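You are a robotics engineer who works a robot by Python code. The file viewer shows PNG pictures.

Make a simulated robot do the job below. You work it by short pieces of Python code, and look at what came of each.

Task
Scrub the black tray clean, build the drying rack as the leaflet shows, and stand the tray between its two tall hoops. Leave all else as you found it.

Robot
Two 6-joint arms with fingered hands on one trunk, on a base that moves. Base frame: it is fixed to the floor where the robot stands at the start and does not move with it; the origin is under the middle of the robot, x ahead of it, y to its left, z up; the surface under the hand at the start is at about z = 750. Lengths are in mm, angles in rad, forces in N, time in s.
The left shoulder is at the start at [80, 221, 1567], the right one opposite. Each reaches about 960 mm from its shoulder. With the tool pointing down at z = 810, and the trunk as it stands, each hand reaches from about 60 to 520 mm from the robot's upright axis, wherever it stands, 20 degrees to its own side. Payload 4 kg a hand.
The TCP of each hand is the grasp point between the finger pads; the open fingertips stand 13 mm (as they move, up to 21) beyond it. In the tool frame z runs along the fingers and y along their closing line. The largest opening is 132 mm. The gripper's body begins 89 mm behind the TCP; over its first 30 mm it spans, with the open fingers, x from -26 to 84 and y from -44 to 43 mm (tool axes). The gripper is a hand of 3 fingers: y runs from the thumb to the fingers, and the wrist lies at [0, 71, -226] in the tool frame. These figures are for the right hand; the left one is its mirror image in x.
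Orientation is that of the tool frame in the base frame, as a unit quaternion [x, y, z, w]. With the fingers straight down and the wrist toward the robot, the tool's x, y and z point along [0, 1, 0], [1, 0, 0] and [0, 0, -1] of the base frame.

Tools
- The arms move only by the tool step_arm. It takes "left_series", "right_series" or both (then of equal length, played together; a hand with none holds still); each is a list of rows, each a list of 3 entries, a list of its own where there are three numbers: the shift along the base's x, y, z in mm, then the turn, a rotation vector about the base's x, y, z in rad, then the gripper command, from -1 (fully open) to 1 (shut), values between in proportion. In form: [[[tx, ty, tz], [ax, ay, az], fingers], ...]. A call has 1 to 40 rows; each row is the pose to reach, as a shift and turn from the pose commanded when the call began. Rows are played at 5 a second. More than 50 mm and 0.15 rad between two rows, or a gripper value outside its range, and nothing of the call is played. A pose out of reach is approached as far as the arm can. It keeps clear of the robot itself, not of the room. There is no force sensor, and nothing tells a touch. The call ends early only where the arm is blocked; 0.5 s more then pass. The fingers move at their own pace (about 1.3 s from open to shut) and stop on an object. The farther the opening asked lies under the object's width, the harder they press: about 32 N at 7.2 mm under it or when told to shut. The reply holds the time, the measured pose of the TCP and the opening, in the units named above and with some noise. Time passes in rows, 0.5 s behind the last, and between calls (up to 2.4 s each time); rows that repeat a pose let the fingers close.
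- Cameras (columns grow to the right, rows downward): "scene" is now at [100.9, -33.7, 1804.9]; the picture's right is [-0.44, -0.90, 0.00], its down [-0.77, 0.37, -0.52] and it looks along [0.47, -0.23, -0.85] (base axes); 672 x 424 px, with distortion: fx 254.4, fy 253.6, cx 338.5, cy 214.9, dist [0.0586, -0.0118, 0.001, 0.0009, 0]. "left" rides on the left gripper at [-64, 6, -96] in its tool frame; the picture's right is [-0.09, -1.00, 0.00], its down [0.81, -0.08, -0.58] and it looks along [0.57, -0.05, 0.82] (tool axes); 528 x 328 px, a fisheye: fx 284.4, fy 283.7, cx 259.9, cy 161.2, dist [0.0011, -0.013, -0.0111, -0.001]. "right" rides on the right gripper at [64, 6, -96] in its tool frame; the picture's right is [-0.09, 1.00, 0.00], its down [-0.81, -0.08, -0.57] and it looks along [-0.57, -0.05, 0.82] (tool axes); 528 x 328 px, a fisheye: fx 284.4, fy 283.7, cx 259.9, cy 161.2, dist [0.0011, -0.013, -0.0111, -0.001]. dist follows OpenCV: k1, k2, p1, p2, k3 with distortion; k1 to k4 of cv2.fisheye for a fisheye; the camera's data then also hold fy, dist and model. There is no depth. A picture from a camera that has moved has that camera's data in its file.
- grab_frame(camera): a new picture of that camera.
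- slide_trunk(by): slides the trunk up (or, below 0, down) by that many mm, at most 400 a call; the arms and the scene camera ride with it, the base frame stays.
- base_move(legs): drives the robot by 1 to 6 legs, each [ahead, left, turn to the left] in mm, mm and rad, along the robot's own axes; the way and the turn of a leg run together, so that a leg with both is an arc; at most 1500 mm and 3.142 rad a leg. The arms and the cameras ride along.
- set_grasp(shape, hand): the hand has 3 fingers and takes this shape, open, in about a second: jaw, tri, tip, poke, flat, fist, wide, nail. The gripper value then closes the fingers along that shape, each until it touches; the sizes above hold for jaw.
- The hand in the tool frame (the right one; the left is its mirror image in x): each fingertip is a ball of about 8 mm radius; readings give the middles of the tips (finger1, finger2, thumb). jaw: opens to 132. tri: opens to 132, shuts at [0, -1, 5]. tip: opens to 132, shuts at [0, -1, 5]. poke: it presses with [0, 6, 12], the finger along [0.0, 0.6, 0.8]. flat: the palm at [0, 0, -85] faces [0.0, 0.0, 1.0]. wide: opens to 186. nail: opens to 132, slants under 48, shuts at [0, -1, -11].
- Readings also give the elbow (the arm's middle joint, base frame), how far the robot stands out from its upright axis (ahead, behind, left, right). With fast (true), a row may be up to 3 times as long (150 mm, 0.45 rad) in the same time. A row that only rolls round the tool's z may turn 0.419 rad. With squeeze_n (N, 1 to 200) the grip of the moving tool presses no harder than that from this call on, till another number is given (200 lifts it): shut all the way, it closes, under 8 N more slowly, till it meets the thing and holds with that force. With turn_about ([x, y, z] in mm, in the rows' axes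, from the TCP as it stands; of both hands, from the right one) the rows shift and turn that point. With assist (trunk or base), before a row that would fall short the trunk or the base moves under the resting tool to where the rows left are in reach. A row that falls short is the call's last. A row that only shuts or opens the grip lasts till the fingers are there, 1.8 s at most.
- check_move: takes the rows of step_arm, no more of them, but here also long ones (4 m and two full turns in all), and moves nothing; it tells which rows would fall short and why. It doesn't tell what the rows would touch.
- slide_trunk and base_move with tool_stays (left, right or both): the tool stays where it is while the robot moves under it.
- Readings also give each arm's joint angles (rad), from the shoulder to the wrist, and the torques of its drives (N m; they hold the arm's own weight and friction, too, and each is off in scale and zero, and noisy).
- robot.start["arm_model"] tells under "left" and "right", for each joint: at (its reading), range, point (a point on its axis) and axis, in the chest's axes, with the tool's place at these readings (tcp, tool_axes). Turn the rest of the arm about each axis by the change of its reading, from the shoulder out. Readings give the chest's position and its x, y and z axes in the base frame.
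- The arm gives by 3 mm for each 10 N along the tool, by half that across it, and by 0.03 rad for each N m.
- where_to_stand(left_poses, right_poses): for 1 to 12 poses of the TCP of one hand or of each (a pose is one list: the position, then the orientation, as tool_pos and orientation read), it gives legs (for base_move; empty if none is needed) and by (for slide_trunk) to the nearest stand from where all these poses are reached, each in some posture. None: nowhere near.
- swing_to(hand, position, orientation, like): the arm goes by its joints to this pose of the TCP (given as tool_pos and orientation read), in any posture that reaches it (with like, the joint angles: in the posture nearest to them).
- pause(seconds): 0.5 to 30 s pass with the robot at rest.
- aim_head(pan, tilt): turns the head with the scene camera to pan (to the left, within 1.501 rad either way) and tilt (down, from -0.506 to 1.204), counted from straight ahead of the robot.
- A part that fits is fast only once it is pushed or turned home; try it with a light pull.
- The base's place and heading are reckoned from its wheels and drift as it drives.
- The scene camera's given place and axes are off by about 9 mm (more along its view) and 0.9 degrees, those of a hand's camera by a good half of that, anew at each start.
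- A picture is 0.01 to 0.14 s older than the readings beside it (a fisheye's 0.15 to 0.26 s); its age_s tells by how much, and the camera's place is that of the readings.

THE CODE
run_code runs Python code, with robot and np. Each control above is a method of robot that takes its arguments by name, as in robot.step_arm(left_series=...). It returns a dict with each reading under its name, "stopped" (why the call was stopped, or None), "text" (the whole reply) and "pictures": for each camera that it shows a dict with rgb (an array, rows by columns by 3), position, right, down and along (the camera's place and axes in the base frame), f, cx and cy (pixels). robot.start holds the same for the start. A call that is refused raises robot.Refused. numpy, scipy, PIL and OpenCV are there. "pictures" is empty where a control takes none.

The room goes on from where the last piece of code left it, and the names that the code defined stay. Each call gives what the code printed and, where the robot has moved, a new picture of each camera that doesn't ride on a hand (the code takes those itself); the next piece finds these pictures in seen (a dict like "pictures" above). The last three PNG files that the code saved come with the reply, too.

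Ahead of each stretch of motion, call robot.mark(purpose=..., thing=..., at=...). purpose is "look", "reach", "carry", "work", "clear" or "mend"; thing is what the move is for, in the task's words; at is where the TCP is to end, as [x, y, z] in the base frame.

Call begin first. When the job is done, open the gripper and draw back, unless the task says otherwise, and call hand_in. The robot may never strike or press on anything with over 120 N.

Request:
begin()

```text
The code runs in /workdir/runs/start0.
t: 0.0
left_tool_pos: [337.8, 41.3, 853.2]
left_orientation: [0.707, 0.707, -0.001, -0.001]
left_finger_gap: 132.1
left_shape: jaw
left_fingertips: [[-12.2, 73.4, 4.6], [11.6, 74.7, 5.0], [0.0, -75.3, 3.5]]
left_joint angles: [-0.503, 0.028, 0.0, 1.312, 0.34, -1.953, 0.529]
left_joint torques: [-0.18, 6.43, 0.61, 4.66, 0.27, -0.38, -0.06]
left_elbow: [121.2, 197.9, 1192.6]
right_tool_pos: [381.1, -310.2, 851.4]
right_orientation: [0.707, 0.708, 0.001, 0.0]
right_finger_gap: 131.8
right_shape: jaw
right_fingertips: [[12.3, 74.0, 5.2], [-12.6, 73.9, 6.0], [-0.5, -74.4, 3.6]]
right_joint angles: [0.236, 0.049, 0.0, 1.285, -0.166, -2.011, -0.253]
right_joint torques: [-1.38, 9.19, 0.77, 7.0, -0.23, -0.47, -0.05]
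right_elbow: [133.7, -235.3, 1192.4]
trunk travel left (down, up): [-820.0, 20.0]
robot x, y, heading: [-3.8, -0.8, -0.006]
stands out: [513.0, 290.0, 317.0, 358.0]
chest position: [3.6, -0.6, 1567.1]
chest axes: [[1.0, 0.0, -0.0017], [0.0, 1.0, 0.0005], [0.0017, -0.0005, 1.0]]
head pan, tilt: [-0.45, 1.016]
at 0 s; pictures: scene
```

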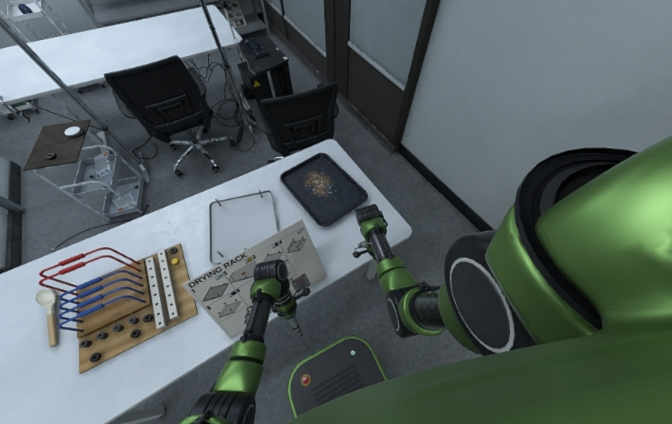

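```python
import cv2, json
from PIL import Image
print(robot.start.keys())
print(robot.start['text'] if 'text' in robot.start else '')
print(robot.start['arm_model'])
def save(p,name,s=2,crop=None):
    im=p['rgb'] if isinstance(p,dict) else p
    if crop is not None:
        x0,y0,x1,y1=crop; im=im[y0:y1,x0:x1]
    im=cv2.resize(im,None,fx=s,fy=s,interpolation=cv2.INTER_CUBIC)
    Image.fromarray(im).save(name)
r=robot.grab_frame(camera='scene'); print(r.keys()); 
p0=r['pictures']['scene']; print({k:v for k,v in p0.items() if k!='rgb'})
save(p0,'scene.png',2.5)
r=robot.grab_frame(camera='left'); pl=r['pictures']['left']; save(pl,'left.png',2.5); print({k:v for k,v in pl.items() if k!='rgb'})
r=robot.grab_frame(camera='right'); pr=r['pictures']['right']; save(pr,'right.png',2.5)
```

```text
dict_keys(['stopped', 'text', 't', 'left_tool_pos', 'left_orientation', 'left_finger_gap', 'left_shape', 'left_fingertips', 'left_joint angles', 'left_joint torques', 'left_elbow', 'right_tool_pos', 'right_orientation', 'right_finger_gap', 'right_shape', 'right_fingertips', 'right_joint angles', 'right_joint torques', 'right_elbow', 'trunk travel left (down, up)', 'robot x, y, heading', 'stands out', 'chest position', 'chest axes', 'head pan, tilt', 'pictures', 'arm_model'])
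t: 0.0
left_tool_pos: [337.8, 41.3, 853.2]
left_orientation: [0.707, 0.707, -0.001, -0.001]
left_finger_gap: 132.1
left_shape: jaw
left_fingertips: [[-12.2, 73.4, 4.6], [11.6, 74.7, 5.0], [0.0, -75.3, 3.5]]
left_joint angles: [-0.503, 0.028, 0.0, 1.312, 0.34, -1.953, 0.529]
left_joint torques: [-0.18, 6.43, 0.61, 4.66, 0.27, -0.38, -0.06]
left_elbow: [121.2, 197.9, 1192.6]
right_tool_pos: [381.1, -310.2, 851.4]
right_orientation: [0.707, 0.708, 0.001, 0.0]
right_finger_gap: 131.8
right_shape: jaw
right_fingertips: [[12.3, 74.0, 5.2], [-12.6, 73.9, 6.0], [-0.5, -74.4, 3.6]]
right_joint angles: [0.236, 0.049, 0.0, 1.285, -0.166, -2.011, -0.253]
right_joint torques: [-1.38, 9.19, 0.77, 7.0, -0.23, -0.47, -0.05]
right_elbow: [133.7, -235.3, 1192.4]
trunk travel left (down, up): [-820.0, 20.0]
robot x, y, heading: [-3.8, -0.8, -0.006]
stands out: [513.0, 290.0, 317.0, 358.0]
chest position: [3.6, -0.6, 1567.1]
chest axes: [[1.0, 0.0, -0.0017], [0.0, 1.0, 0.0005], [0.0017, -0.0005, 1.0]]
head pan, tilt: [-0.45, 1.016]
{'left': {'at': [-0.50231, 0.02862, 0.0, 1.31196, 0.33982, -1.95337, 0.52953], 'range': [[-1.8675, 1.8675], [-1.15192, 2.16421], [0.0, 0.0], [0.03491, 2.56563], [-2.86234, 2.86234], [-2.00713, 2.00713], [-3.00197, 3.00197]], 'point': [[77.2, 221.7, 103.8], [77.3, 221.7, 0.1], [80.4, 220.1, -112.3], [120.7, 198.0, -373.5], [206.6, 150.9, -435.3], [405.1, 41.8, -487.9], [360.3, 41.8, -541.6]], 'axis': [[-0.0017, 0.0005, 1.0], [-0.4814, -0.8765, -0.0003], [0.0, 0.0, 0.0], [-0.4814, -0.8765, -0.0003], [-0.8538, 0.4688, 0.2264], [-0.3878, -0.8628, 0.3243], [0.6409, 0.0004, 0.7676]], 'slides': [False, False, False, False, False, False, False], 'tcp': [335.0, 41.7, -713.7], 'tool_axes': [[0.0001, 1.0, -0.0006], [1.0, -0.0001, 0.0024], [0.0024, -0.0006, -1.0]]}, 'right':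 {'at': [0.23562, 0.04974, 0.0, 1.28509, -0.16633, -2.01044, -0.25377], 'range': [[-1.8675, 1.8675], [-1.15192, 2.16421], [0.0, 0.0], [0.03491, 2.56563], [-2.86234, 2.86234], [-2.00713, 2.00713], [-3.00197, 3.00197]], 'point': [[77.2, -219.9, 104.0], [77.3, -220.0, 0.4], [83.0, -221.3, -112.0], [132.9, -233.4, -372.2], [227.9, -256.2, -434.5], [447.8, -309.0, -488.4], [403.1, -309.0, -542.3]], 'axis': [[0.0017, -0.0005, -1.0], [-0.2334, -0.9724, 0.0001], [0.0, 0.0, 0.0], [-0.2334, -0.9724, 0.0001], [0.9458, -0.2271, -0.2321], [-0.1928, -0.9679, 0.1612], [-0.639, -0.0008, -0.7692]], 'slides': [False, False, False, False, False, False, False], 'tcp': [378.2, -309.2, -714.4], 'tool_axes': [[-0.0003, 1.0, -0.0008], [1.0, 0.0003, 0.0049], [0.0049, -0.0008, -1.0]]}}
dict_keys(['stopped', 'text', 'taken', 'pictures'])
{'position': array([ 100.9,  -33.7, 1804.9]), 'right': array([-4.354e-01, -9.003e-01,  2.000e-04]), 'down': array([-0.7664,  0.3705, -0.5248]), 'along': array([ 0.4723, -0.2287, -0.8512]), 'f': 254.4, 'cx': 338.5, 'cy': 214.9, 'fy': 253.6, 'dist': array([ 0.0586, -0.0118,  0.001 ,  0.0009,  0.    ]), 'model': 'radial', 'age_s': 0.093}
{'position': array([345. , -23.5, 947.1]), 'right': array([-9.957e-01, -9.290e-02,  6.000e-04]), 'down': array([-0.0756,  0.8138,  0.5762]), 'along': array([-0.0541,  0.5736, -0.8174]), 'f': 284.4, 'cx': 259.9, 'cy': 161.2, 'fy': 283.7, 'dist': array([ 0.0011, -0.013 , -0.0111, -0.001 ]), 'model': 'fisheye', 'age_s': 0.2}
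at 0 s; pictures: scene.png, left.png, right.png
```

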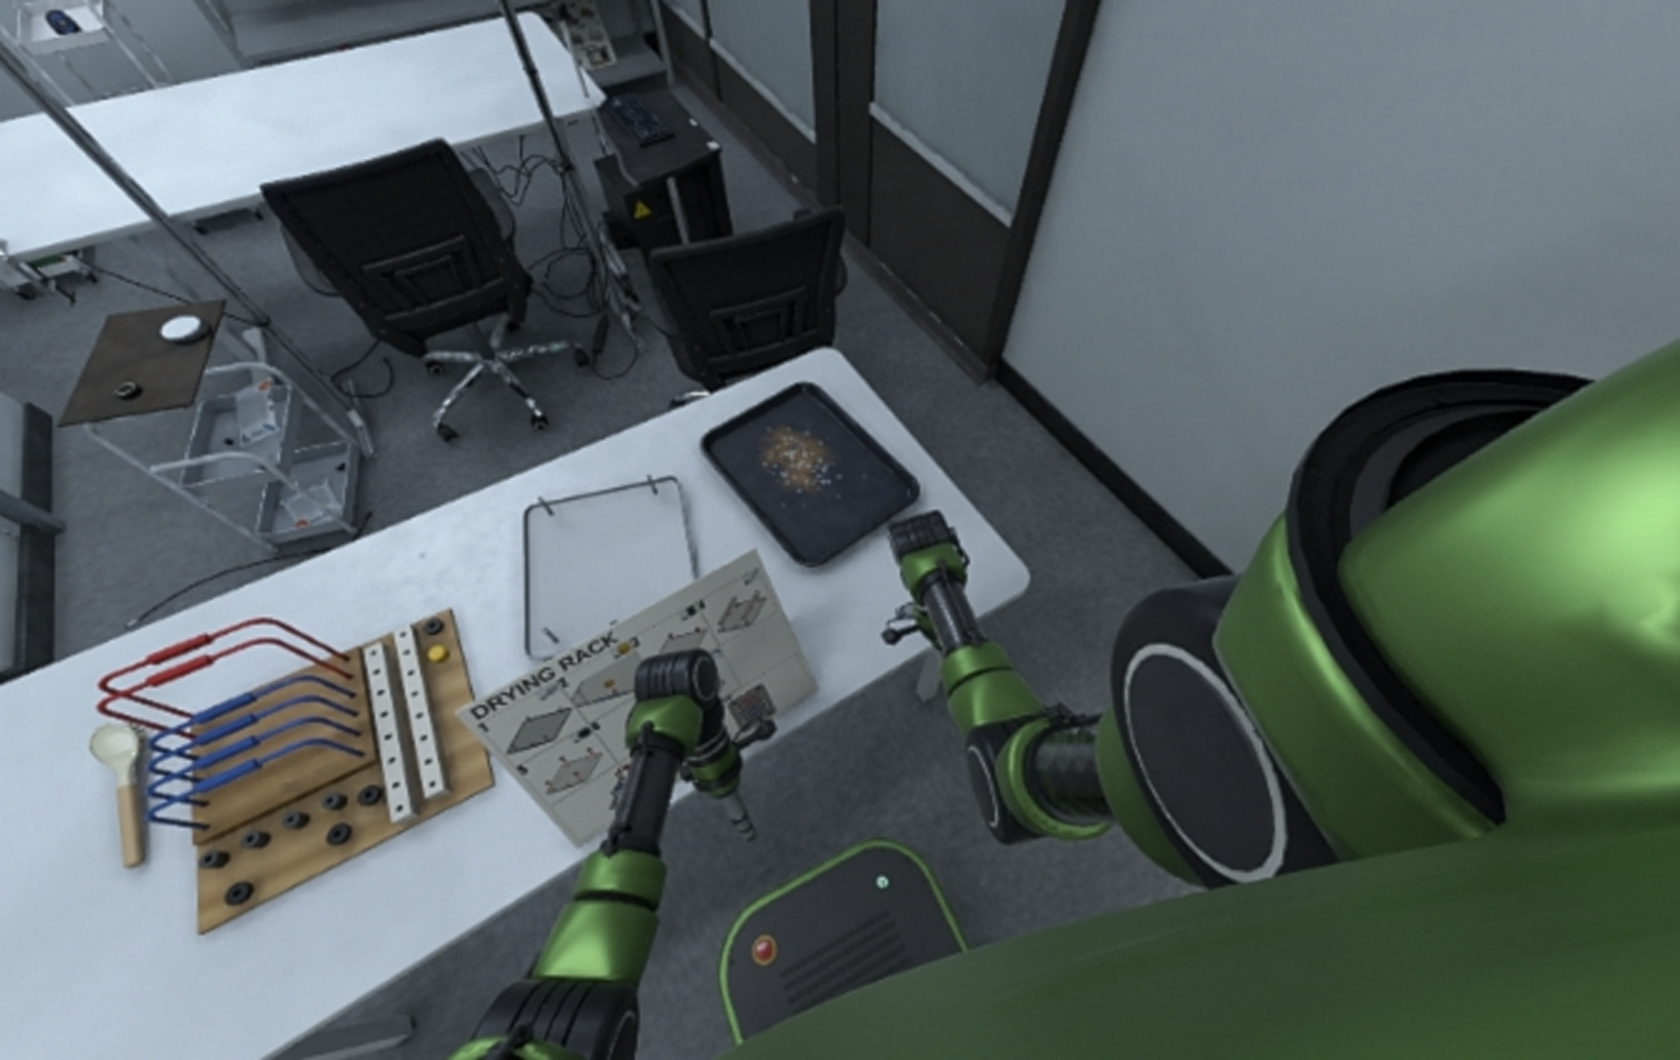

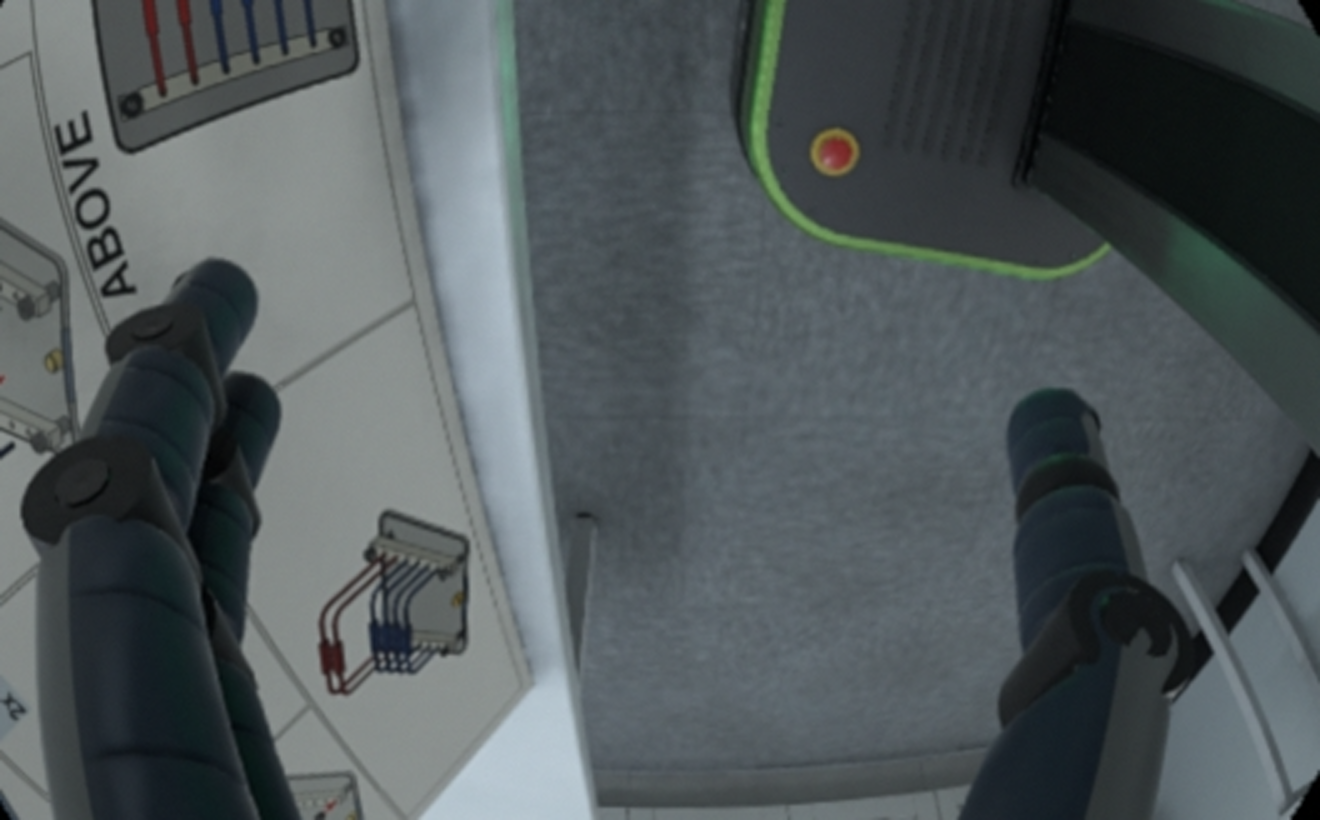

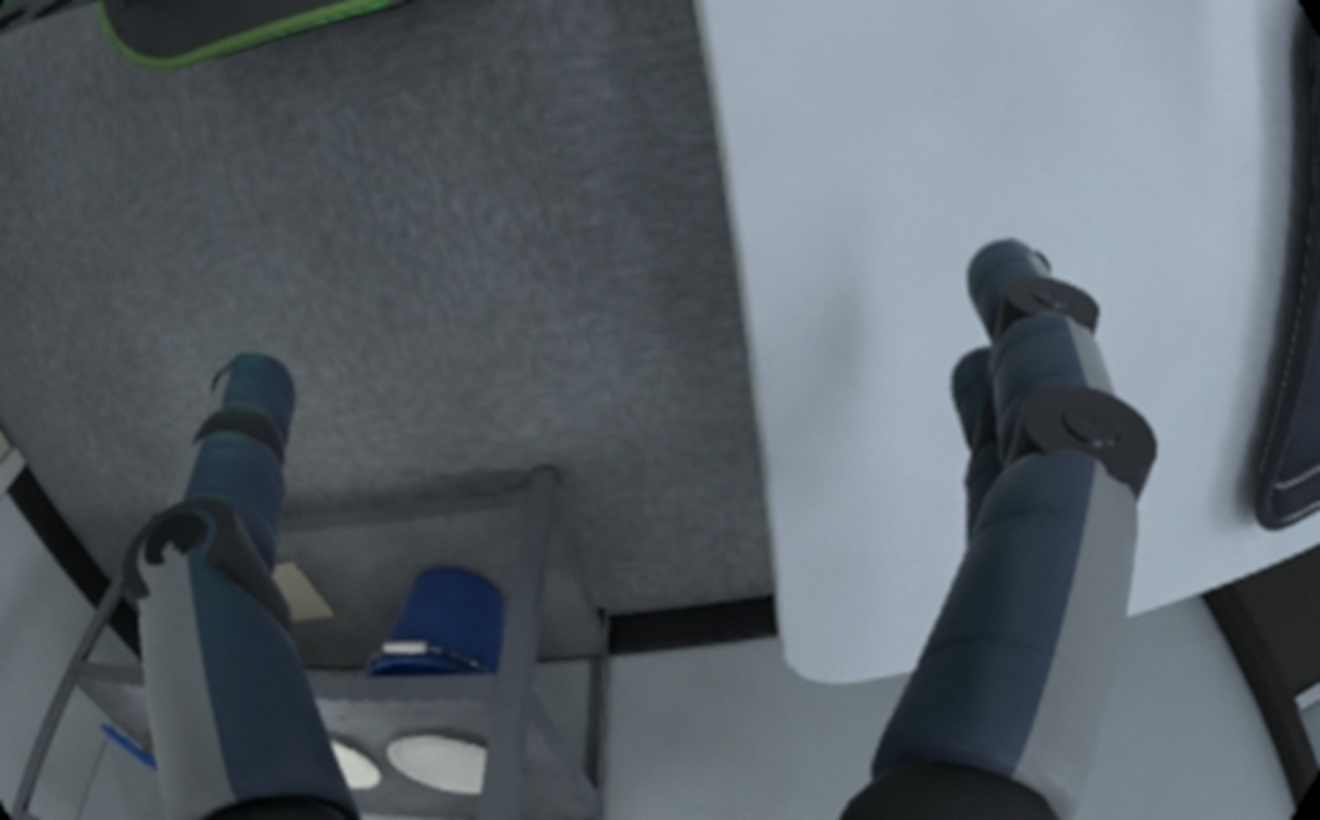

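```python
from scipy.spatial.transform import Rotation as Rot
def camR(p): return np.array([p['right'],p['down'],p['along']],float)
def proj(p,P):
    P=np.atleast_2d(np.array(P,float)); c=(P-p['position'])@camR(p).T
    d=p['dist']
    if p['model']=='fisheye':
        r=np.hypot(c[:,0],c[:,1]); th=np.arctan2(r,c[:,2]); t2=th*th
        td=th*(1+d[0]*t2+d[1]*t2**2+d[2]*t2**3+d[3]*t2**4)
        s=td/np.maximum(r,1e-9); x=c[:,0]*s; y=c[:,1]*s
        x=np.where(th>1.35,1e3,x)
    else:
        z=np.maximum(c[:,2],1e-3); x0=c[:,0]/z; y0=c[:,1]/z; r2=x0*x0+y0*y0
        k=1+d[0]*r2+d[1]*r2**2+d[4]*r2**3
        x=x0*k+2*d[2]*x0*y0+d[3]*(r2+2*x0*x0); y=y0*k+d[2]*(r2+2*y0*y0)+2*d[3]*x0*y0
        x=np.where(r2>4,1e3,x)
    return np.stack([p['f']*x+p['cx'],p['fy']*y+p['cy']],1)
def ray(p,u,v):
    K=np.array([[p['f'],0,p['cx']],[0,p['fy'],p['cy']],[0,0,1.]])
    pt=np.array([[[u,v]]],float)
    if p['model']=='fisheye':
        q=cv2.fisheye.undistortPoints(pt,K,np.array(p['dist'],float))[0,0]
    else:
        q=cv2.undistortPointsIter(pt,K,np.array(p['dist'],float),None,None,(cv2.TERM_CRITERIA_COUNT|cv2.TERM_CRITERIA_EPS,100,1e-9))[0,0]
    d=np.array([q[0],q[1],1.])@camR(p); return d/np.linalg.norm(d)
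def onz(p,u,v,z):
    d=ray(p,u,v); return p['position']+d*(z-p['position'][2])/d[2]
def tri(obs):
    A=np.zeros((3,3)); b=np.zeros(3)
    for p,u,v in obs:
        d=ray(p,u,v); M=np.eye(3)-np.outer(d,d); A+=M; b+=M@p['position']
    X=np.linalg.solve(A,b)
    res=[np.round(proj(p,X)[0]-[u,v],1).tolist() for p,u,v in obs]
    return X,res
def ortho(p,x0,x1,y0,y1,z,s=2,name=None,grid=50):
    # picture: up = +x, left = +y
    xs=x1-np.arange(int((x1-x0)*s))/s; ys=y1-np.arange(int((y1-y0)*s))/s
    X,Y=np.meshgrid(xs,ys,indexing='ij')
    uv=proj(p,np.stack([X.ravel(),Y.ravel(),np.full(X.size,z)],1)).astype(np.float32)
    im=cv2.remap(p['rgb'],uv[:,0].reshape(X.shape),uv[:,1].reshape(X.shape),cv2.INTER_CUBIC)
    im=np.ascontiguousarray(im)
    if grid:
        for x in range(int(np.ceil(x0/grid))*grid,int(x1)+1,grid):
            r=int((x1-x)*s); cv2.line(im,(0,r),(12,r),(255,255,0),1); cv2.putText(im,str(x),(14,r+4),0,0.4,(255,255,0),1)
            for y in range(int(np.ceil(y0/grid))*grid,int(y1)+1,grid):
                c=int((y1-y)*s); cv2.drawMarker(im,(c,r),(0,255,0),cv2.MARKER_CROSS,5,1)
        for y in range(int(np.ceil(y0/grid))*grid,int(y1)+1,grid):
            c=int((y1-y)*s); cv2.line(im,(c,0),(c,12),(255,255,0),1); cv2.putText(im,str(y),(c-12,24),0,0.4,(255,255,0),1)
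    if name: Image.fromarray(im).save(name)
    return im
def grab(c,n=1):
    ps=[robot.grab_frame(camera=c)['pictures'][c] for i in range(n)]
    p=dict(ps[-1])
    if n>1:
        p['rgb']=np.clip(np.mean([q['rgb'].astype(float) for q in ps],0)+.5,0,255).astype(np.uint8)
        for k in ['position','right','down','along']: p[k]=np.mean([q[k] for q in ps],0)
    return p
robot.mark(purpose='look',thing='leaflet and rack parts')
r=robot.aim_head(pan=0.35,tilt=1.05); print(r['text'])
p1=grab('scene',4); save(p1,'scene.png',2.5)
ortho(p1,250,950,-500,900,750,1.2,'o.png')
```

```text
t: 1.5
left_tool_pos: [337.7, 41.2, 853.4]
left_orientation: [0.707, 0.707, 0.0, -0.001]
left_finger_gap: 132.1
left_shape: jaw
left_fingertips: [[-12.2, 73.4, 4.6], [11.6, 74.7, 5.0], [0.0, -75.3, 3.5]]
left_joint angles: [-0.503, 0.03, 0.0, 1.312, 0.34, -1.955, 0.531]
left_joint torques: [-0.25, 6.61, 0.58, 4.55, 0.26, -0.36, -0.05]
left_elbow: [121.2, 197.9, 1192.6]
right_tool_pos: [381.1, -310.2, 851.7]
right_orientation: [0.707, 0.708, 0.0, 0.0]
right_finger_gap: 131.8
right_shape: jaw
right_fingertips: [[12.3, 74.0, 5.2], [-12.6, 73.9, 6.0], [-0.5, -74.4, 3.6]]
right_joint angles: [0.236, 0.051, 0.0, 1.285, -0.166, -2.012, -0.255]
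right_joint torques: [-1.21, 9.34, 0.54, 7.07, -0.22, -0.46, -0.06]
right_elbow: [133.7, -235.3, 1192.4]
trunk travel left (down, up): [-820.0, 20.0]
robot x, y, heading: [-3.8, -0.8, -0.006]
stands out: [513.0, 290.0, 317.0, 358.0]
chest position: [3.6, -0.6, 1567.1]
chest axes: [[1.0, 0.0, -0.0017], [0.0, 1.0, 0.0006], [0.0017, -0.0006, 1.0]]
head pan, tilt: [0.349, 1.049]
at 2 s; pictures: scene, scene.png, o.png
```

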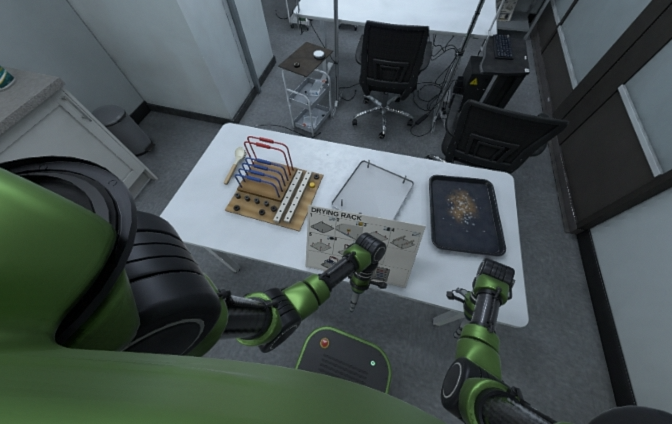

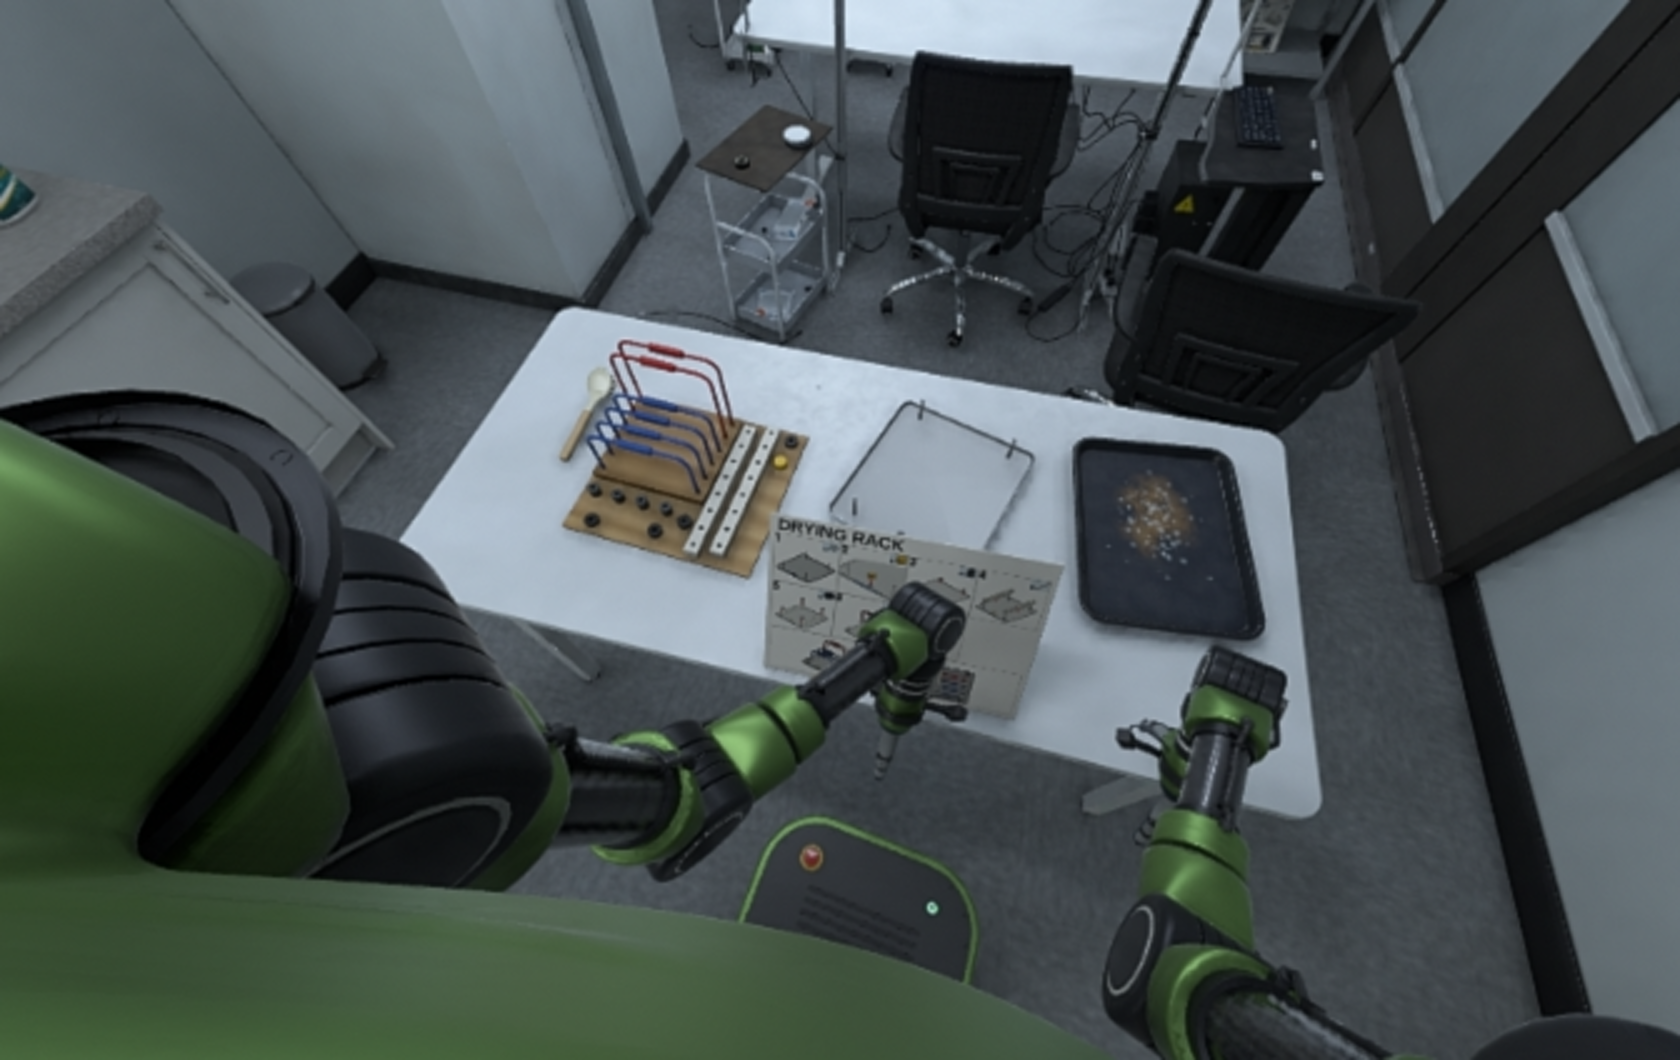

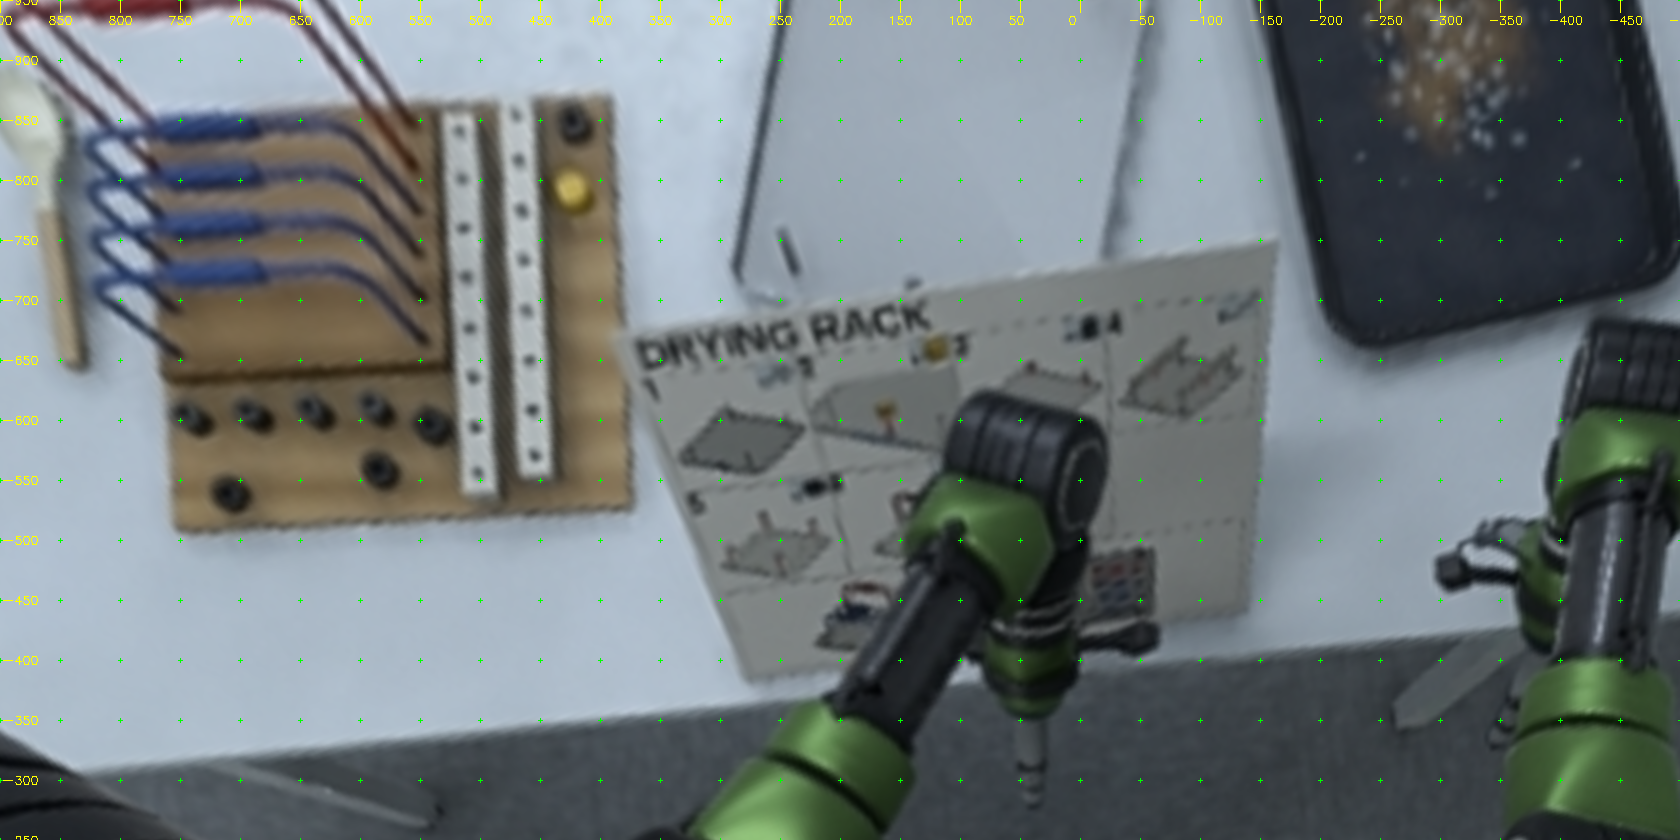

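```python
def U(u,v,s=2.5,o=(0,0)): return ((u+.5)/s-.5+o[0],(v+.5)/s-.5+o[1])
print('BL',tri([(pl,*U(533,682)),(p1,*U(766,665)),(p0,*U(578,848))]))
print('TL',tri([(p1,*U(773,513)),(p0,*U(456,711))]))
print('TR',tri([(p1,*U(1064,565)),(p0,*U(755,548))]))
print('BR',tri([(p1,*U(1015,718)),(p0,*U(819,690))]))
for n,(u,v) in dict(BL=(766,665),BR=(1015,718),TL=(773,513),TR=(1064,565)).items():
    print(n,[np.round(onz(p1,*U(u,v),z)) for z in (750,950,1000)])
print('table', [np.round(onz(p1,*U(u,v),750)) for u,v in [(560,307),(1282,432),(1322,815),(400,540),(700,665)]])
print('base', [np.round(onz(p1,*U(u,v),z)) for u,v in [(810,818),(975,900),(900,845)] for z in (200,300)])
save(p1,'a.png',6,(215,120,345,245))
save(p1,'b.png',6,(300,150,520,300))
```

```text
BL (array([375.1350841 , 270.78087491, 765.254068  ]), [[-1.5, 0.2], [-0.3, 1.5], [-0.6, -1.0]])
TL (array([ 525.69097447,  294.91348983, 1015.08888966]), [[-0.1, 0.6], [-0.3, -0.6]])
TR (array([ 598.71360228, -121.30042836,  992.05115982]), [[-0.2, 0.7], [-0.3, -0.6]])
BR (array([ 441.53589908, -142.77444321,  741.40430871]), [[-0.1, 1.1], [-0.6, -0.9]])
BL [array([385., 276., 750.]), array([332., 228., 950.]), array([ 318.,  216., 1000.])]
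BR [array([ 444., -141.,  750.]), array([ 379., -110.,  950.]), array([ 362., -102., 1000.])]
TL [array([672., 387., 750.]), array([563., 318., 950.]), array([ 536.,  301., 1000.])]
TR [array([ 751., -165.,  750.]), array([ 628., -129.,  950.]), array([ 597., -120., 1000.])]
table [array([1030., 1087.,  750.]), array([1210., -519.,  750.]), array([ 464., -591.,  750.]), array([ 380., 1013.,  750.]), array([347., 382., 750.])]
base [array([237., 166., 200.]), array([228., 157., 300.]), array([ 211., -227.,  200.]), array([ 205., -212.,  300.]), array([255., -45., 200.]), array([246., -40., 300.])]
at 2 s; pictures: a.png, b.png
```

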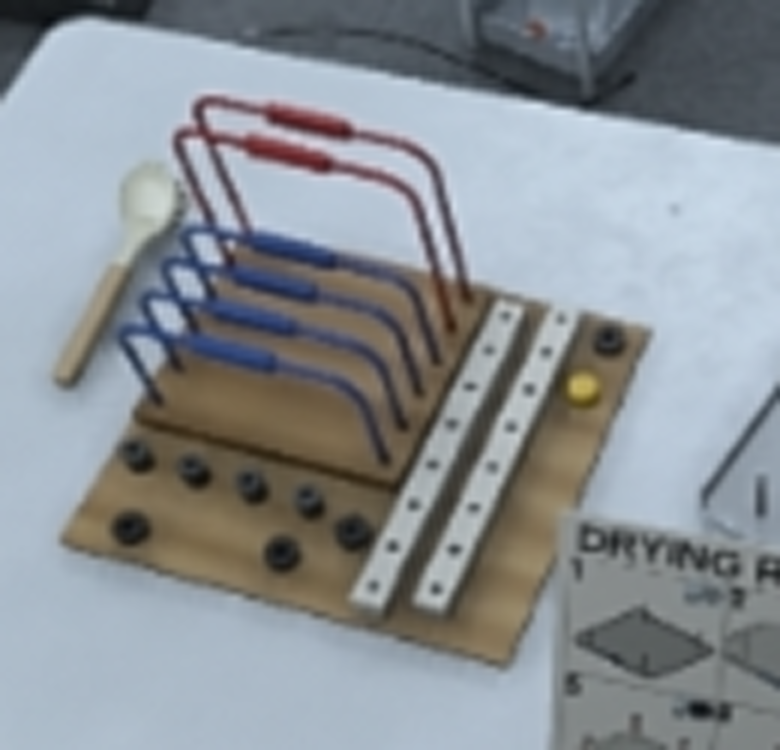

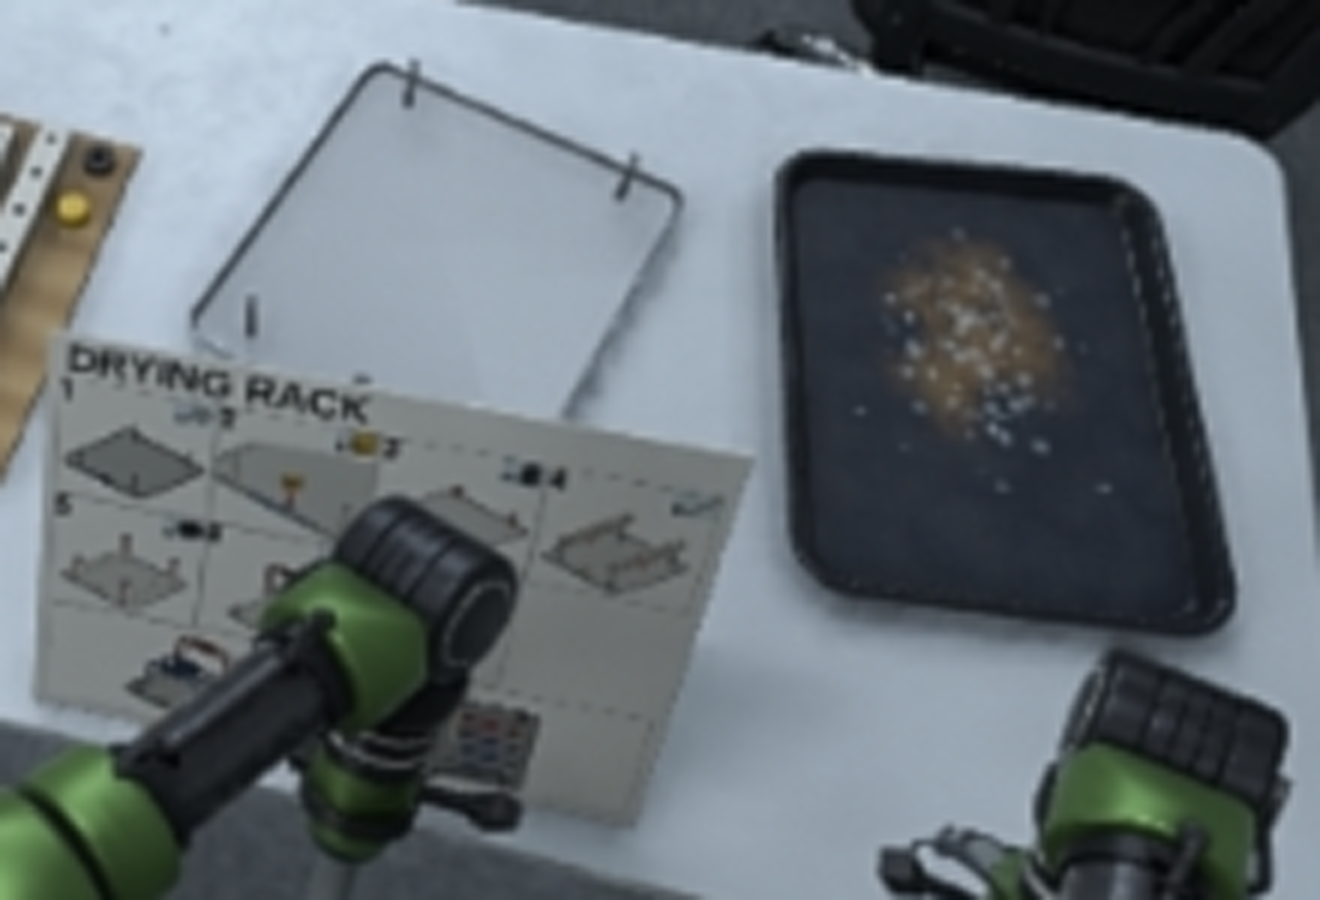

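```python
from scipy.optimize import least_squares
from scipy.spatial.transform import Slerp
AM=robot.start['arm_model']
S={'r':r}
def fk(h,q,chest=None):
    m=AM[h]; R=np.eye(3); t=np.zeros(3); pts=[]
    for i in range(7):
        p=np.array(m['point'][i]); pts.append(R@p+t)
        if i==2: continue
        a=np.array(m['axis'][i]); a=a/np.linalg.norm(a)
        Ri=Rot.from_rotvec(a*(q[i]-m['at'][i])).as_matrix()
        t=t+R@(p-Ri@p); R=R@Ri
    P=R@np.array(m['tcp'])+t; T=R@np.array(m['tool_axes']).T
    if chest is None: chest=chest_now()
    c,C=chest
    return c+C@P, C@T, np.array([c+C@x for x in pts])
def chest_now(): return np.array(S['r']['chest position']),np.array(S['r']['chest axes']).T
def chest_at(x,y,hd,z):
    return np.array([x,y,z],float)+Rot.from_rotvec([0,0,hd]).apply([7.4,0,0]),Rot.from_rotvec([0,0,hd]).as_matrix()
IDX=[0,1,3,4,5,6]
def ik(h,P,R,q0=None,chest=None):
    m=AM[h]
    if q0 is None: q0=S['r'][h+'_joint angles']
    q0=np.array(q0,float); lo=np.array([m['range'][i][0] for i in IDX])+.01; hi=np.array([m['range'][i][1] for i in IDX])-.01
    def f(x):
        q=np.zeros(7); q[IDX]=x; p,T,_=fk(h,q,chest)
        return np.r_[p-P,200*Rot.from_matrix(T@R.T).as_rotvec()]
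    s=least_squares(f,np.clip(q0[IDX],lo+1e-4,hi-1e-4),bounds=(lo,hi),max_nfev=60)
    q=np.zeros(7); q[IDX]=s.x
    return q,np.linalg.norm(s.fun)
def ikall(h,P,R,chest=None):
    out=[]
    for q5 in (-2.2,-1,0,1,2.2):
      for q6 in (-1.2,1.2):
        for q7 in (-2,0,2):
            q,e=ik(h,P,R,[0,0.2,0,1.3,q5,q6,q7],chest)
            if e<1 and not any(np.abs(q-o).max()<.05 for o in out): out.append(q)
    return out
def Rzy(z,y):
    z=np.array(z,float); z/=np.linalg.norm(z); y=np.array(y,float); y=y-z*(y@z); y/=np.linalg.norm(y)
    return np.array([np.cross(y,z),y,z]).T
def Rdown(a): return Rzy([0,0,-1],[np.cos(a),np.sin(a),0])   # a: heading of tool y
def RV(v): return Rot.from_rotvec(v).as_matrix()
def quat(R): return Rot.from_matrix(R).as_quat().tolist()
def meas(h,r=None):
    r=r or S['r']; return np.array(r[h+'_tool_pos'],float),Rot.from_quat(r[h+'_orientation']).as_matrix()
np.set_printoptions(precision=2,suppress=True,linewidth=160)
print(fk('left',r['left_joint angles']))
LC=np.array([490,79,875.]); Ln=np.array([-0.843,-0.119,0.524]); Le1=np.array([0.14,-0.99,0]); Le2=np.array([0.518,0.078,0.852])
CAM={'left':dict(p=np.array([-64,6,-96.]),R=np.array([[-0.09,-1,0],[0.81,-0.08,-0.58],[0.57,-0.05,0.82]])),
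     'right':dict(p=np.array([64,6,-96.]),R=np.array([[-0.09,1,0],[-0.81,-0.08,-0.57],[-0.57,-0.05,0.82]]))}
for h,pp in (('left',pl),('right',pr)):
    P,T=meas(h,robot.start); CAM[h]['R']=camR(pp)@T; CAM[h]['p']=T.T@(pp['position']-P); print(CAM[h])
def campose(h,c,along,down):
    a=np.array(along,float); a/=np.linalg.norm(a); d=np.array(down,float); d-=a*(d@a); d/=np.linalg.norm(d)
    W=np.array([np.cross(d,a),d,a]); T=Rot.from_matrix(W.T@CAM[h]['R']).as_matrix()
    return np.array(c)-T@CAM[h]['p'],T
for dn in (Le2,-Le2):
    P,T=campose('left',LC+270*Ln+30*Le2,-Ln,dn); print(P,T)
    for q in ikall('left',P,T): print(q, fk('left',q)[2][[3,5]].ravel())
```

```text
(array([337.8 ,  41.15, 853.4 ]), array([[ 0.,  1.,  0.],
       [ 1., -0.,  0.],
       [ 0.,  0., -1.]]), array([[  80.98,  221.04, 1670.9 ],
       [  80.9 ,  221.1 , 1567.2 ],
       [  83.94,  219.49, 1454.8 ],
       [ 124.1 ,  197.35, 1193.58],
       [ 209.94,  150.18, 1131.75],
       [ 408.34,   40.94, 1079.06],
       [ 363.44,   41.01, 1025.45]]))
{'p': array([-64.8 ,   6.93, -93.92]), 'R': array([[-0.09, -1.  ,  0.  ],
       [ 0.81, -0.08, -0.58],
       [ 0.57, -0.05,  0.82]])}
{'p': array([ 63.63,   5.73, -97.1 ]), 'R': array([[-0.09,  1.  ,  0.  ],
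       [-0.81, -0.08, -0.58],
       [-0.57, -0.05,  0.82]])}
[373.74  63.83 981.42] [[ 0.92  0.06  0.39]
 [ 0.04 -1.    0.05]
 [ 0.39 -0.03 -0.92]]
[-0.86 -0.17  0.    1.84 -0.79 -1.99 -0.73] [  63.97  240.62 1191.23  289.71  -18.99 1186.29]
[-0.86 -0.17  0.    1.84  2.36  1.99  2.41] [  64.    240.6  1191.23  289.76  -18.96 1186.34]
[374.9   61.8  982.83] [[ 0.05 -0.15  0.99]
 [ 0.1   0.99  0.14]
 [-0.99  0.09  0.06]]
[-1.11 -0.42  0.    1.35 -2.33 -0.81 -2.3 ] [  28.71  325.59 1208.89  141.7    99.86  975.1 ]
[-1.11 -0.42  0.    1.35  0.81  0.81  0.84] [  28.68  325.54 1208.88  141.67   99.8   975.13]
at 2 s; pictures: none, as the robot has not moved
```

```python
cmd={h:meas(h) for h in ('left','right')}; grip={'left':-1.,'right':-1.}
def upd(r):
    S['r']=r; return r
def interp(a,b,t):
    return a[0]+(b[0]-a[0])*t, RV(Rot.from_matrix(b[1]@a[1].T).as_rotvec()*t)@a[1], a[2]+(b[2]-a[2])*t
def dense(h,wps,rnd=40,start=None):
    pts=[start if start is not None else (cmd[h][0],cmd[h][1],grip[h])]
    for w in wps:
        w=list(w)+[None]*(3-len(w))
        pts.append((np.array(w[0],float) if w[0] is not None else pts[-1][0], w[1] if w[1] is not None else pts[-1][1], w[2] if w[2] is not None else pts[-1][2]))
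    out=[pts[0]]; cur=pts[0]
    for i in range(1,len(pts)):
        if i<len(pts)-1 and rnd>0:
            l0=max(np.linalg.norm(pts[i][0]-pts[i-1][0]),1e-6); l1=max(np.linalg.norm(pts[i+1][0]-pts[i][0]),1e-6)
            a=interp(pts[i],pts[i-1],min(.45,rnd/l0)); b=interp(pts[i],pts[i+1],min(.45,rnd/l1))
            out+=[interp(cur,a,t) for t in np.linspace(0,1,21)[1:]]
            out+=[interp(interp(a,pts[i],t),interp(pts[i],b,t),t) for t in np.linspace(0,1,13)[1:]]
            cur=b
        else:
            out+=[interp(cur,pts[i],t) for t in np.linspace(0,1,21)[1:]]; cur=pts[i]
    return out
def sample(D,v=42,w=0.125,n=None,ease=True):
    s=[0]
    for a,b in zip(D[:-1],D[1:]):
        s.append(s[-1]+max(np.linalg.norm(b[0]-a[0])/v,Rot.from_matrix(b[1]@a[1].T).magnitude()/w,abs(b[2]-a[2])/0.4,1e-9))
    s=np.array(s); L=s[-1]
    N=max(1,int(np.ceil(L+(1.2 if ease and L>1.0 else 0)-1e-6)))
    if n: N=max(N,n)
    wt=np.ones(N)
    if ease and N>=3: wt[0]=.55; wt[-1]=.35
    if ease and N>=6: wt[-2]=.8
    ts=np.cumsum(wt)/wt.sum()*L; out=[]
    for t in ts:
        i=min(max(np.searchsorted(s,t),1),len(s)-1); out.append(interp(D[i-1],D[i],min(1,(t-s[i-1])/(s[i]-s[i-1]))))
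    return out
def torows(h,poses):
    P0,R0=cmd[h]
    return [[(p-P0).tolist(),Rot.from_matrix(R@R0.T).as_rotvec().tolist(),float(np.clip(g,-1,1))] for p,R,g in poses]
def show(r=None,hs=('left','right')):
    r=r or S['r']
    for h in hs:
        P,R=meas(h,r); print(h,'t',r['t'],'pos',P,'err',P-cmd[h][0],'rot',np.round(Rot.from_matrix(R@cmd[h][1].T).as_rotvec(),3).tolist(),'gap',r[h+'_finger_gap'],'q',np.array(r[h+'_joint angles']),'tq',np.array(r[h+'_joint torques']))
    if r['stopped']: print('STOPPED',r['stopped'])
def play(left=None,right=None,quiet=False,**kw):
    ser={h:list(x) for h,x in (('left',left),('right',right)) if x}
    n=max(len(x) for x in ser.values())
    for h in ser: ser[h]+=[ser[h][-1]]*(n-len(ser[h]))
    k=int(np.ceil(n/40)); m=int(np.ceil(n/k))
    for i in range(0,n,m):
        r=upd(robot.step_arm(**{h+'_series':torows(h,ser[h][i:i+m]) for h in ser},**kw))
        for h in ser:
            p,R,g=ser[h][i:i+m][-1]; cmd[h]=(p,R); grip[h]=g
        extra=[l for l in r['text'].split('\n') if not any(l.startswith(x) for x in ('t:','left_','right_','trunk tr','robot x','stands out','chest','head pan'))]
        if extra: print('NOTE',extra)
        if r['stopped']:
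            show(r,ser.keys())
            for h in ser: cmd[h]=meas(h)
            return r
    if not quiet: show(r,ser.keys())
    return r
def simq(h,poses,q0=None,chest=None,verbose=True):
    q=q0 if q0 is not None else S['r'][h+'_joint angles']; qs=[]; worst=0; jump=0
    for p,R,g in poses:
        qn,e=ik(h,p,R,q,chest); jump=max(jump,np.abs(qn-q).max()); q=qn; qs.append(q); worst=max(worst,e)
    qs=np.array(qs)
    if verbose: print(h,'rows',len(poses),'worst err',round(worst,1),'max jump',round(jump,2),'end',q,'min',qs.min(0),'max',qs.max(0))
    return qs
def chk(left=None,right=None):
    ser={h:list(x) for h,x in (('left',left),('right',right)) if x}
    n=max(len(x) for x in ser.values())
    for h in ser: ser[h]+=[ser[h][-1]]*(n-len(ser[h]))
    idx=np.unique(np.linspace(0,n-1,min(n,40)).round().astype(int))
    r=robot.check_move(**{h+'_series':torows(h,[ser[h][i] for i in idx]) for h in ser}); print(r['text']); return r
def plan(h,wps,v=42,w=0.125,rnd=40,n=None,start=None,ease=True): return sample(dense(h,wps,rnd,start),v,w,n,ease)
def go(h,wps,v=42,w=0.125,rnd=40,**kw): return play(**{h:plan(h,wps,v,w,rnd)},**kw)
a=-Ln+np.array([0,0,-0.15])
P,T=campose('left',LC+255*Ln+75*Le2,a,Le2); print(P,T)
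ps=plan('left',[(P,T)]); simq('left',ps); chk(left=ps)
```

```text
[ 401.97   68.03 1000.92] [[ 0.96  0.05  0.28]
 [ 0.05 -1.    0.04]
 [ 0.28 -0.02 -0.96]]
left rows 14 worst err 39.4 max jump 0.13 end [-0.72 -0.1   0.    1.85 -0.76 -2.   -0.94] min [-0.72 -0.1   0.    1.33 -0.76 -2.   -0.94] max [-0.52  0.03  0.    1.85  0.3  -1.99  0.49]
left hand would fall short: row 2, 3, 4, 5, 6, 7, 8, 9, 10, 11, 12, 13, 14 (row 2: joint 5 at its end (1 is at the shoulder); short by 7.0 mm and 0.07 rad; no clear posture reaches the last pose from here; it does with the base -71.0 mm ahead and 71.0 to the left; it does with the tool turned by [0.017, -0.262, 0.0] rad about the base axes; with assist the robot looks for a place from which the rows are in reach)
left fingertips at the last pose, as now bent (base frame): [[395.0, -6.0, 990.0], [418.0, -5.0, 997.0], [398.0, 143.0, 998.0]]
at 2 s; pictures: scene
```

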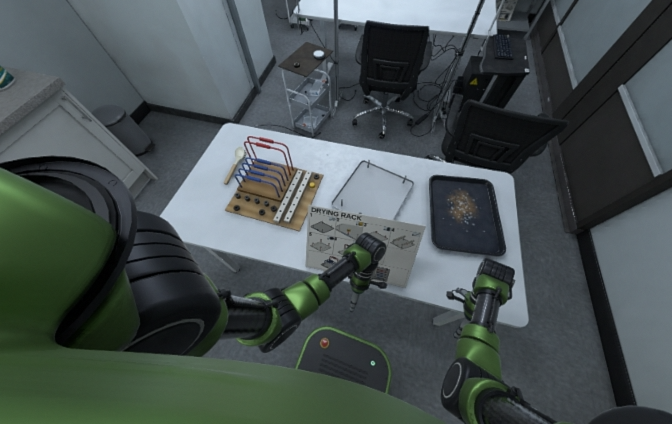

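```python
def jdense(h,qs,g=None,n=30,chest=None):
    # path through joint waypoints from the present joints; model offset faded so that it starts at cmd
    q0=np.array(S['r'][h+'_joint angles']); Q=[q0]+[np.array(q) for q in qs]
    from scipy.interpolate import PchipInterpolator
    d=np.r_[0,np.cumsum([np.abs(b-a).max()+1e-6 for a,b in zip(Q[:-1],Q[1:])])]
    f=PchipInterpolator(d/d[-1],np.array(Q)); p0,R0,_=fk(h,q0,chest)
    dp=cmd[h][0]-p0; dr=Rot.from_matrix(cmd[h][1]@R0.T).as_rotvec(); out=[]
    g=grip[h] if g is None else g
    for t in np.linspace(0,1,n*len(qs)):
        p,R,_=fk(h,f(t),chest); out.append((p+dp*(1-t),RV(dr*(1-t))@R,grip[h]+(g-grip[h])*t))
    return out
def ldist(P):
    d=np.array(P)-LC; a=np.clip(d@Le1,-210,210); b=np.clip(d@Le2,-148,148)
    return np.linalg.norm(d-a*Le1-b*Le2)
for off,up in ((40,0.05),(30,0.12),(50,0.15)):
    P,T=campose('left',LC+255*Ln+off*Le2,-Ln+up*Le2,Le2)
    q,e=ik('left',P,T,[-0.86,-0.17,0,1.84,-0.79,-1.9,-0.73]); print(P,T[:,2],q,e)
P,T=campose('left',LC+255*Ln+30*Le2,-Ln+0.12*Le2,Le2)
q,e=ik('left',P,T,[-0.86,-0.17,0,1.84,-0.79,-1.9,-0.73])
ps=sample(jdense('left',[q])); simq('left',ps); chk(left=ps)
print([round(min(ldist(p+R@np.array(x)) for x in ([12,80,10],[-12,80,10],[0,-80,10]))) for p,R,g in ps])
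```

```text
[394.44  66.83 987.  ] [ 0.44  0.06 -0.9 ] [-0.83 -0.15  0.    1.82 -0.83 -1.95 -0.73] 1.851804529778241e-12
[392.85  66.59 985.55] [ 0.5   0.07 -0.87] [-0.87 -0.18  0.    1.82 -0.86 -1.93 -0.65] 2.3884250234293885e-13
[ 404.58   68.36 1005.66] [ 0.52  0.07 -0.85] [-0.85 -0.17  0.    1.86 -0.9  -1.94 -0.69] 6.5090818329182165e-12
left rows 15 worst err 0.0 max jump 0.1 end [-0.87 -0.18  0.    1.82 -0.86 -1.93 -0.65] min [-0.87 -0.18  0.    1.33 -0.86 -1.96 -0.65] max [-0.52  0.02  0.    1.82  0.3  -1.93  0.49]
every row is in reach
left fingertips at the last pose, as now bent (base frame): [[389.0, -7.0, 971.0], [410.0, -6.0, 983.0], [389.0, 142.0, 985.0]]
[46, 46, 46, 49, 52, 57, 63, 70, 79, 87, 97, 107, 118, 126, 129]
at 2 s; pictures: scene
```

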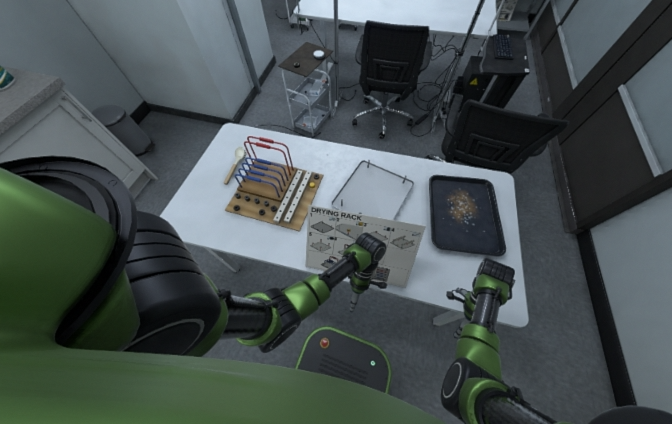

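```python
robot.mark(purpose='look',thing='leaflet',at=ps[-1][0].tolist())
play(left=ps)
def plane(p,O,ex,ey,w,h,s=3,name=None):
    a=(np.arange(int(w*s))/s-w/2); b=(h/2-np.arange(int(h*s))/s); A,B=np.meshgrid(a,b)
    uv=proj(p,O+A.reshape(-1,1)*ex+B.reshape(-1,1)*ey).astype(np.float32)
    im=cv2.remap(p['rgb'],uv[:,0].reshape(A.shape),uv[:,1].reshape(A.shape),cv2.INTER_CUBIC)
    if name: Image.fromarray(im).save(name)
    return im
L1=grab('left',6); plane(L1,LC,Le1,Le2,460,340,3.6,'leaf.png')
p2=grab('scene',4); save(p2,'scene.png',5,(200,110,540,310))
```

```text
NOTE ["left joints allow a turn about the tool's z of: [2.269, -0.175]"]
left t 5.5 pos [392.7  65.7 983.9] err [-0.15 -0.89 -1.65] rot [-0.004, 0.001, 0.003] gap 132.1 q [-0.87 -0.17  0.    1.81 -0.85 -1.93 -0.65] tq [-0.23  3.88  0.57  5.49 -0.81 -0.14 -0.02]
at 6 s; pictures: scene, leaf.png, scene.png
```

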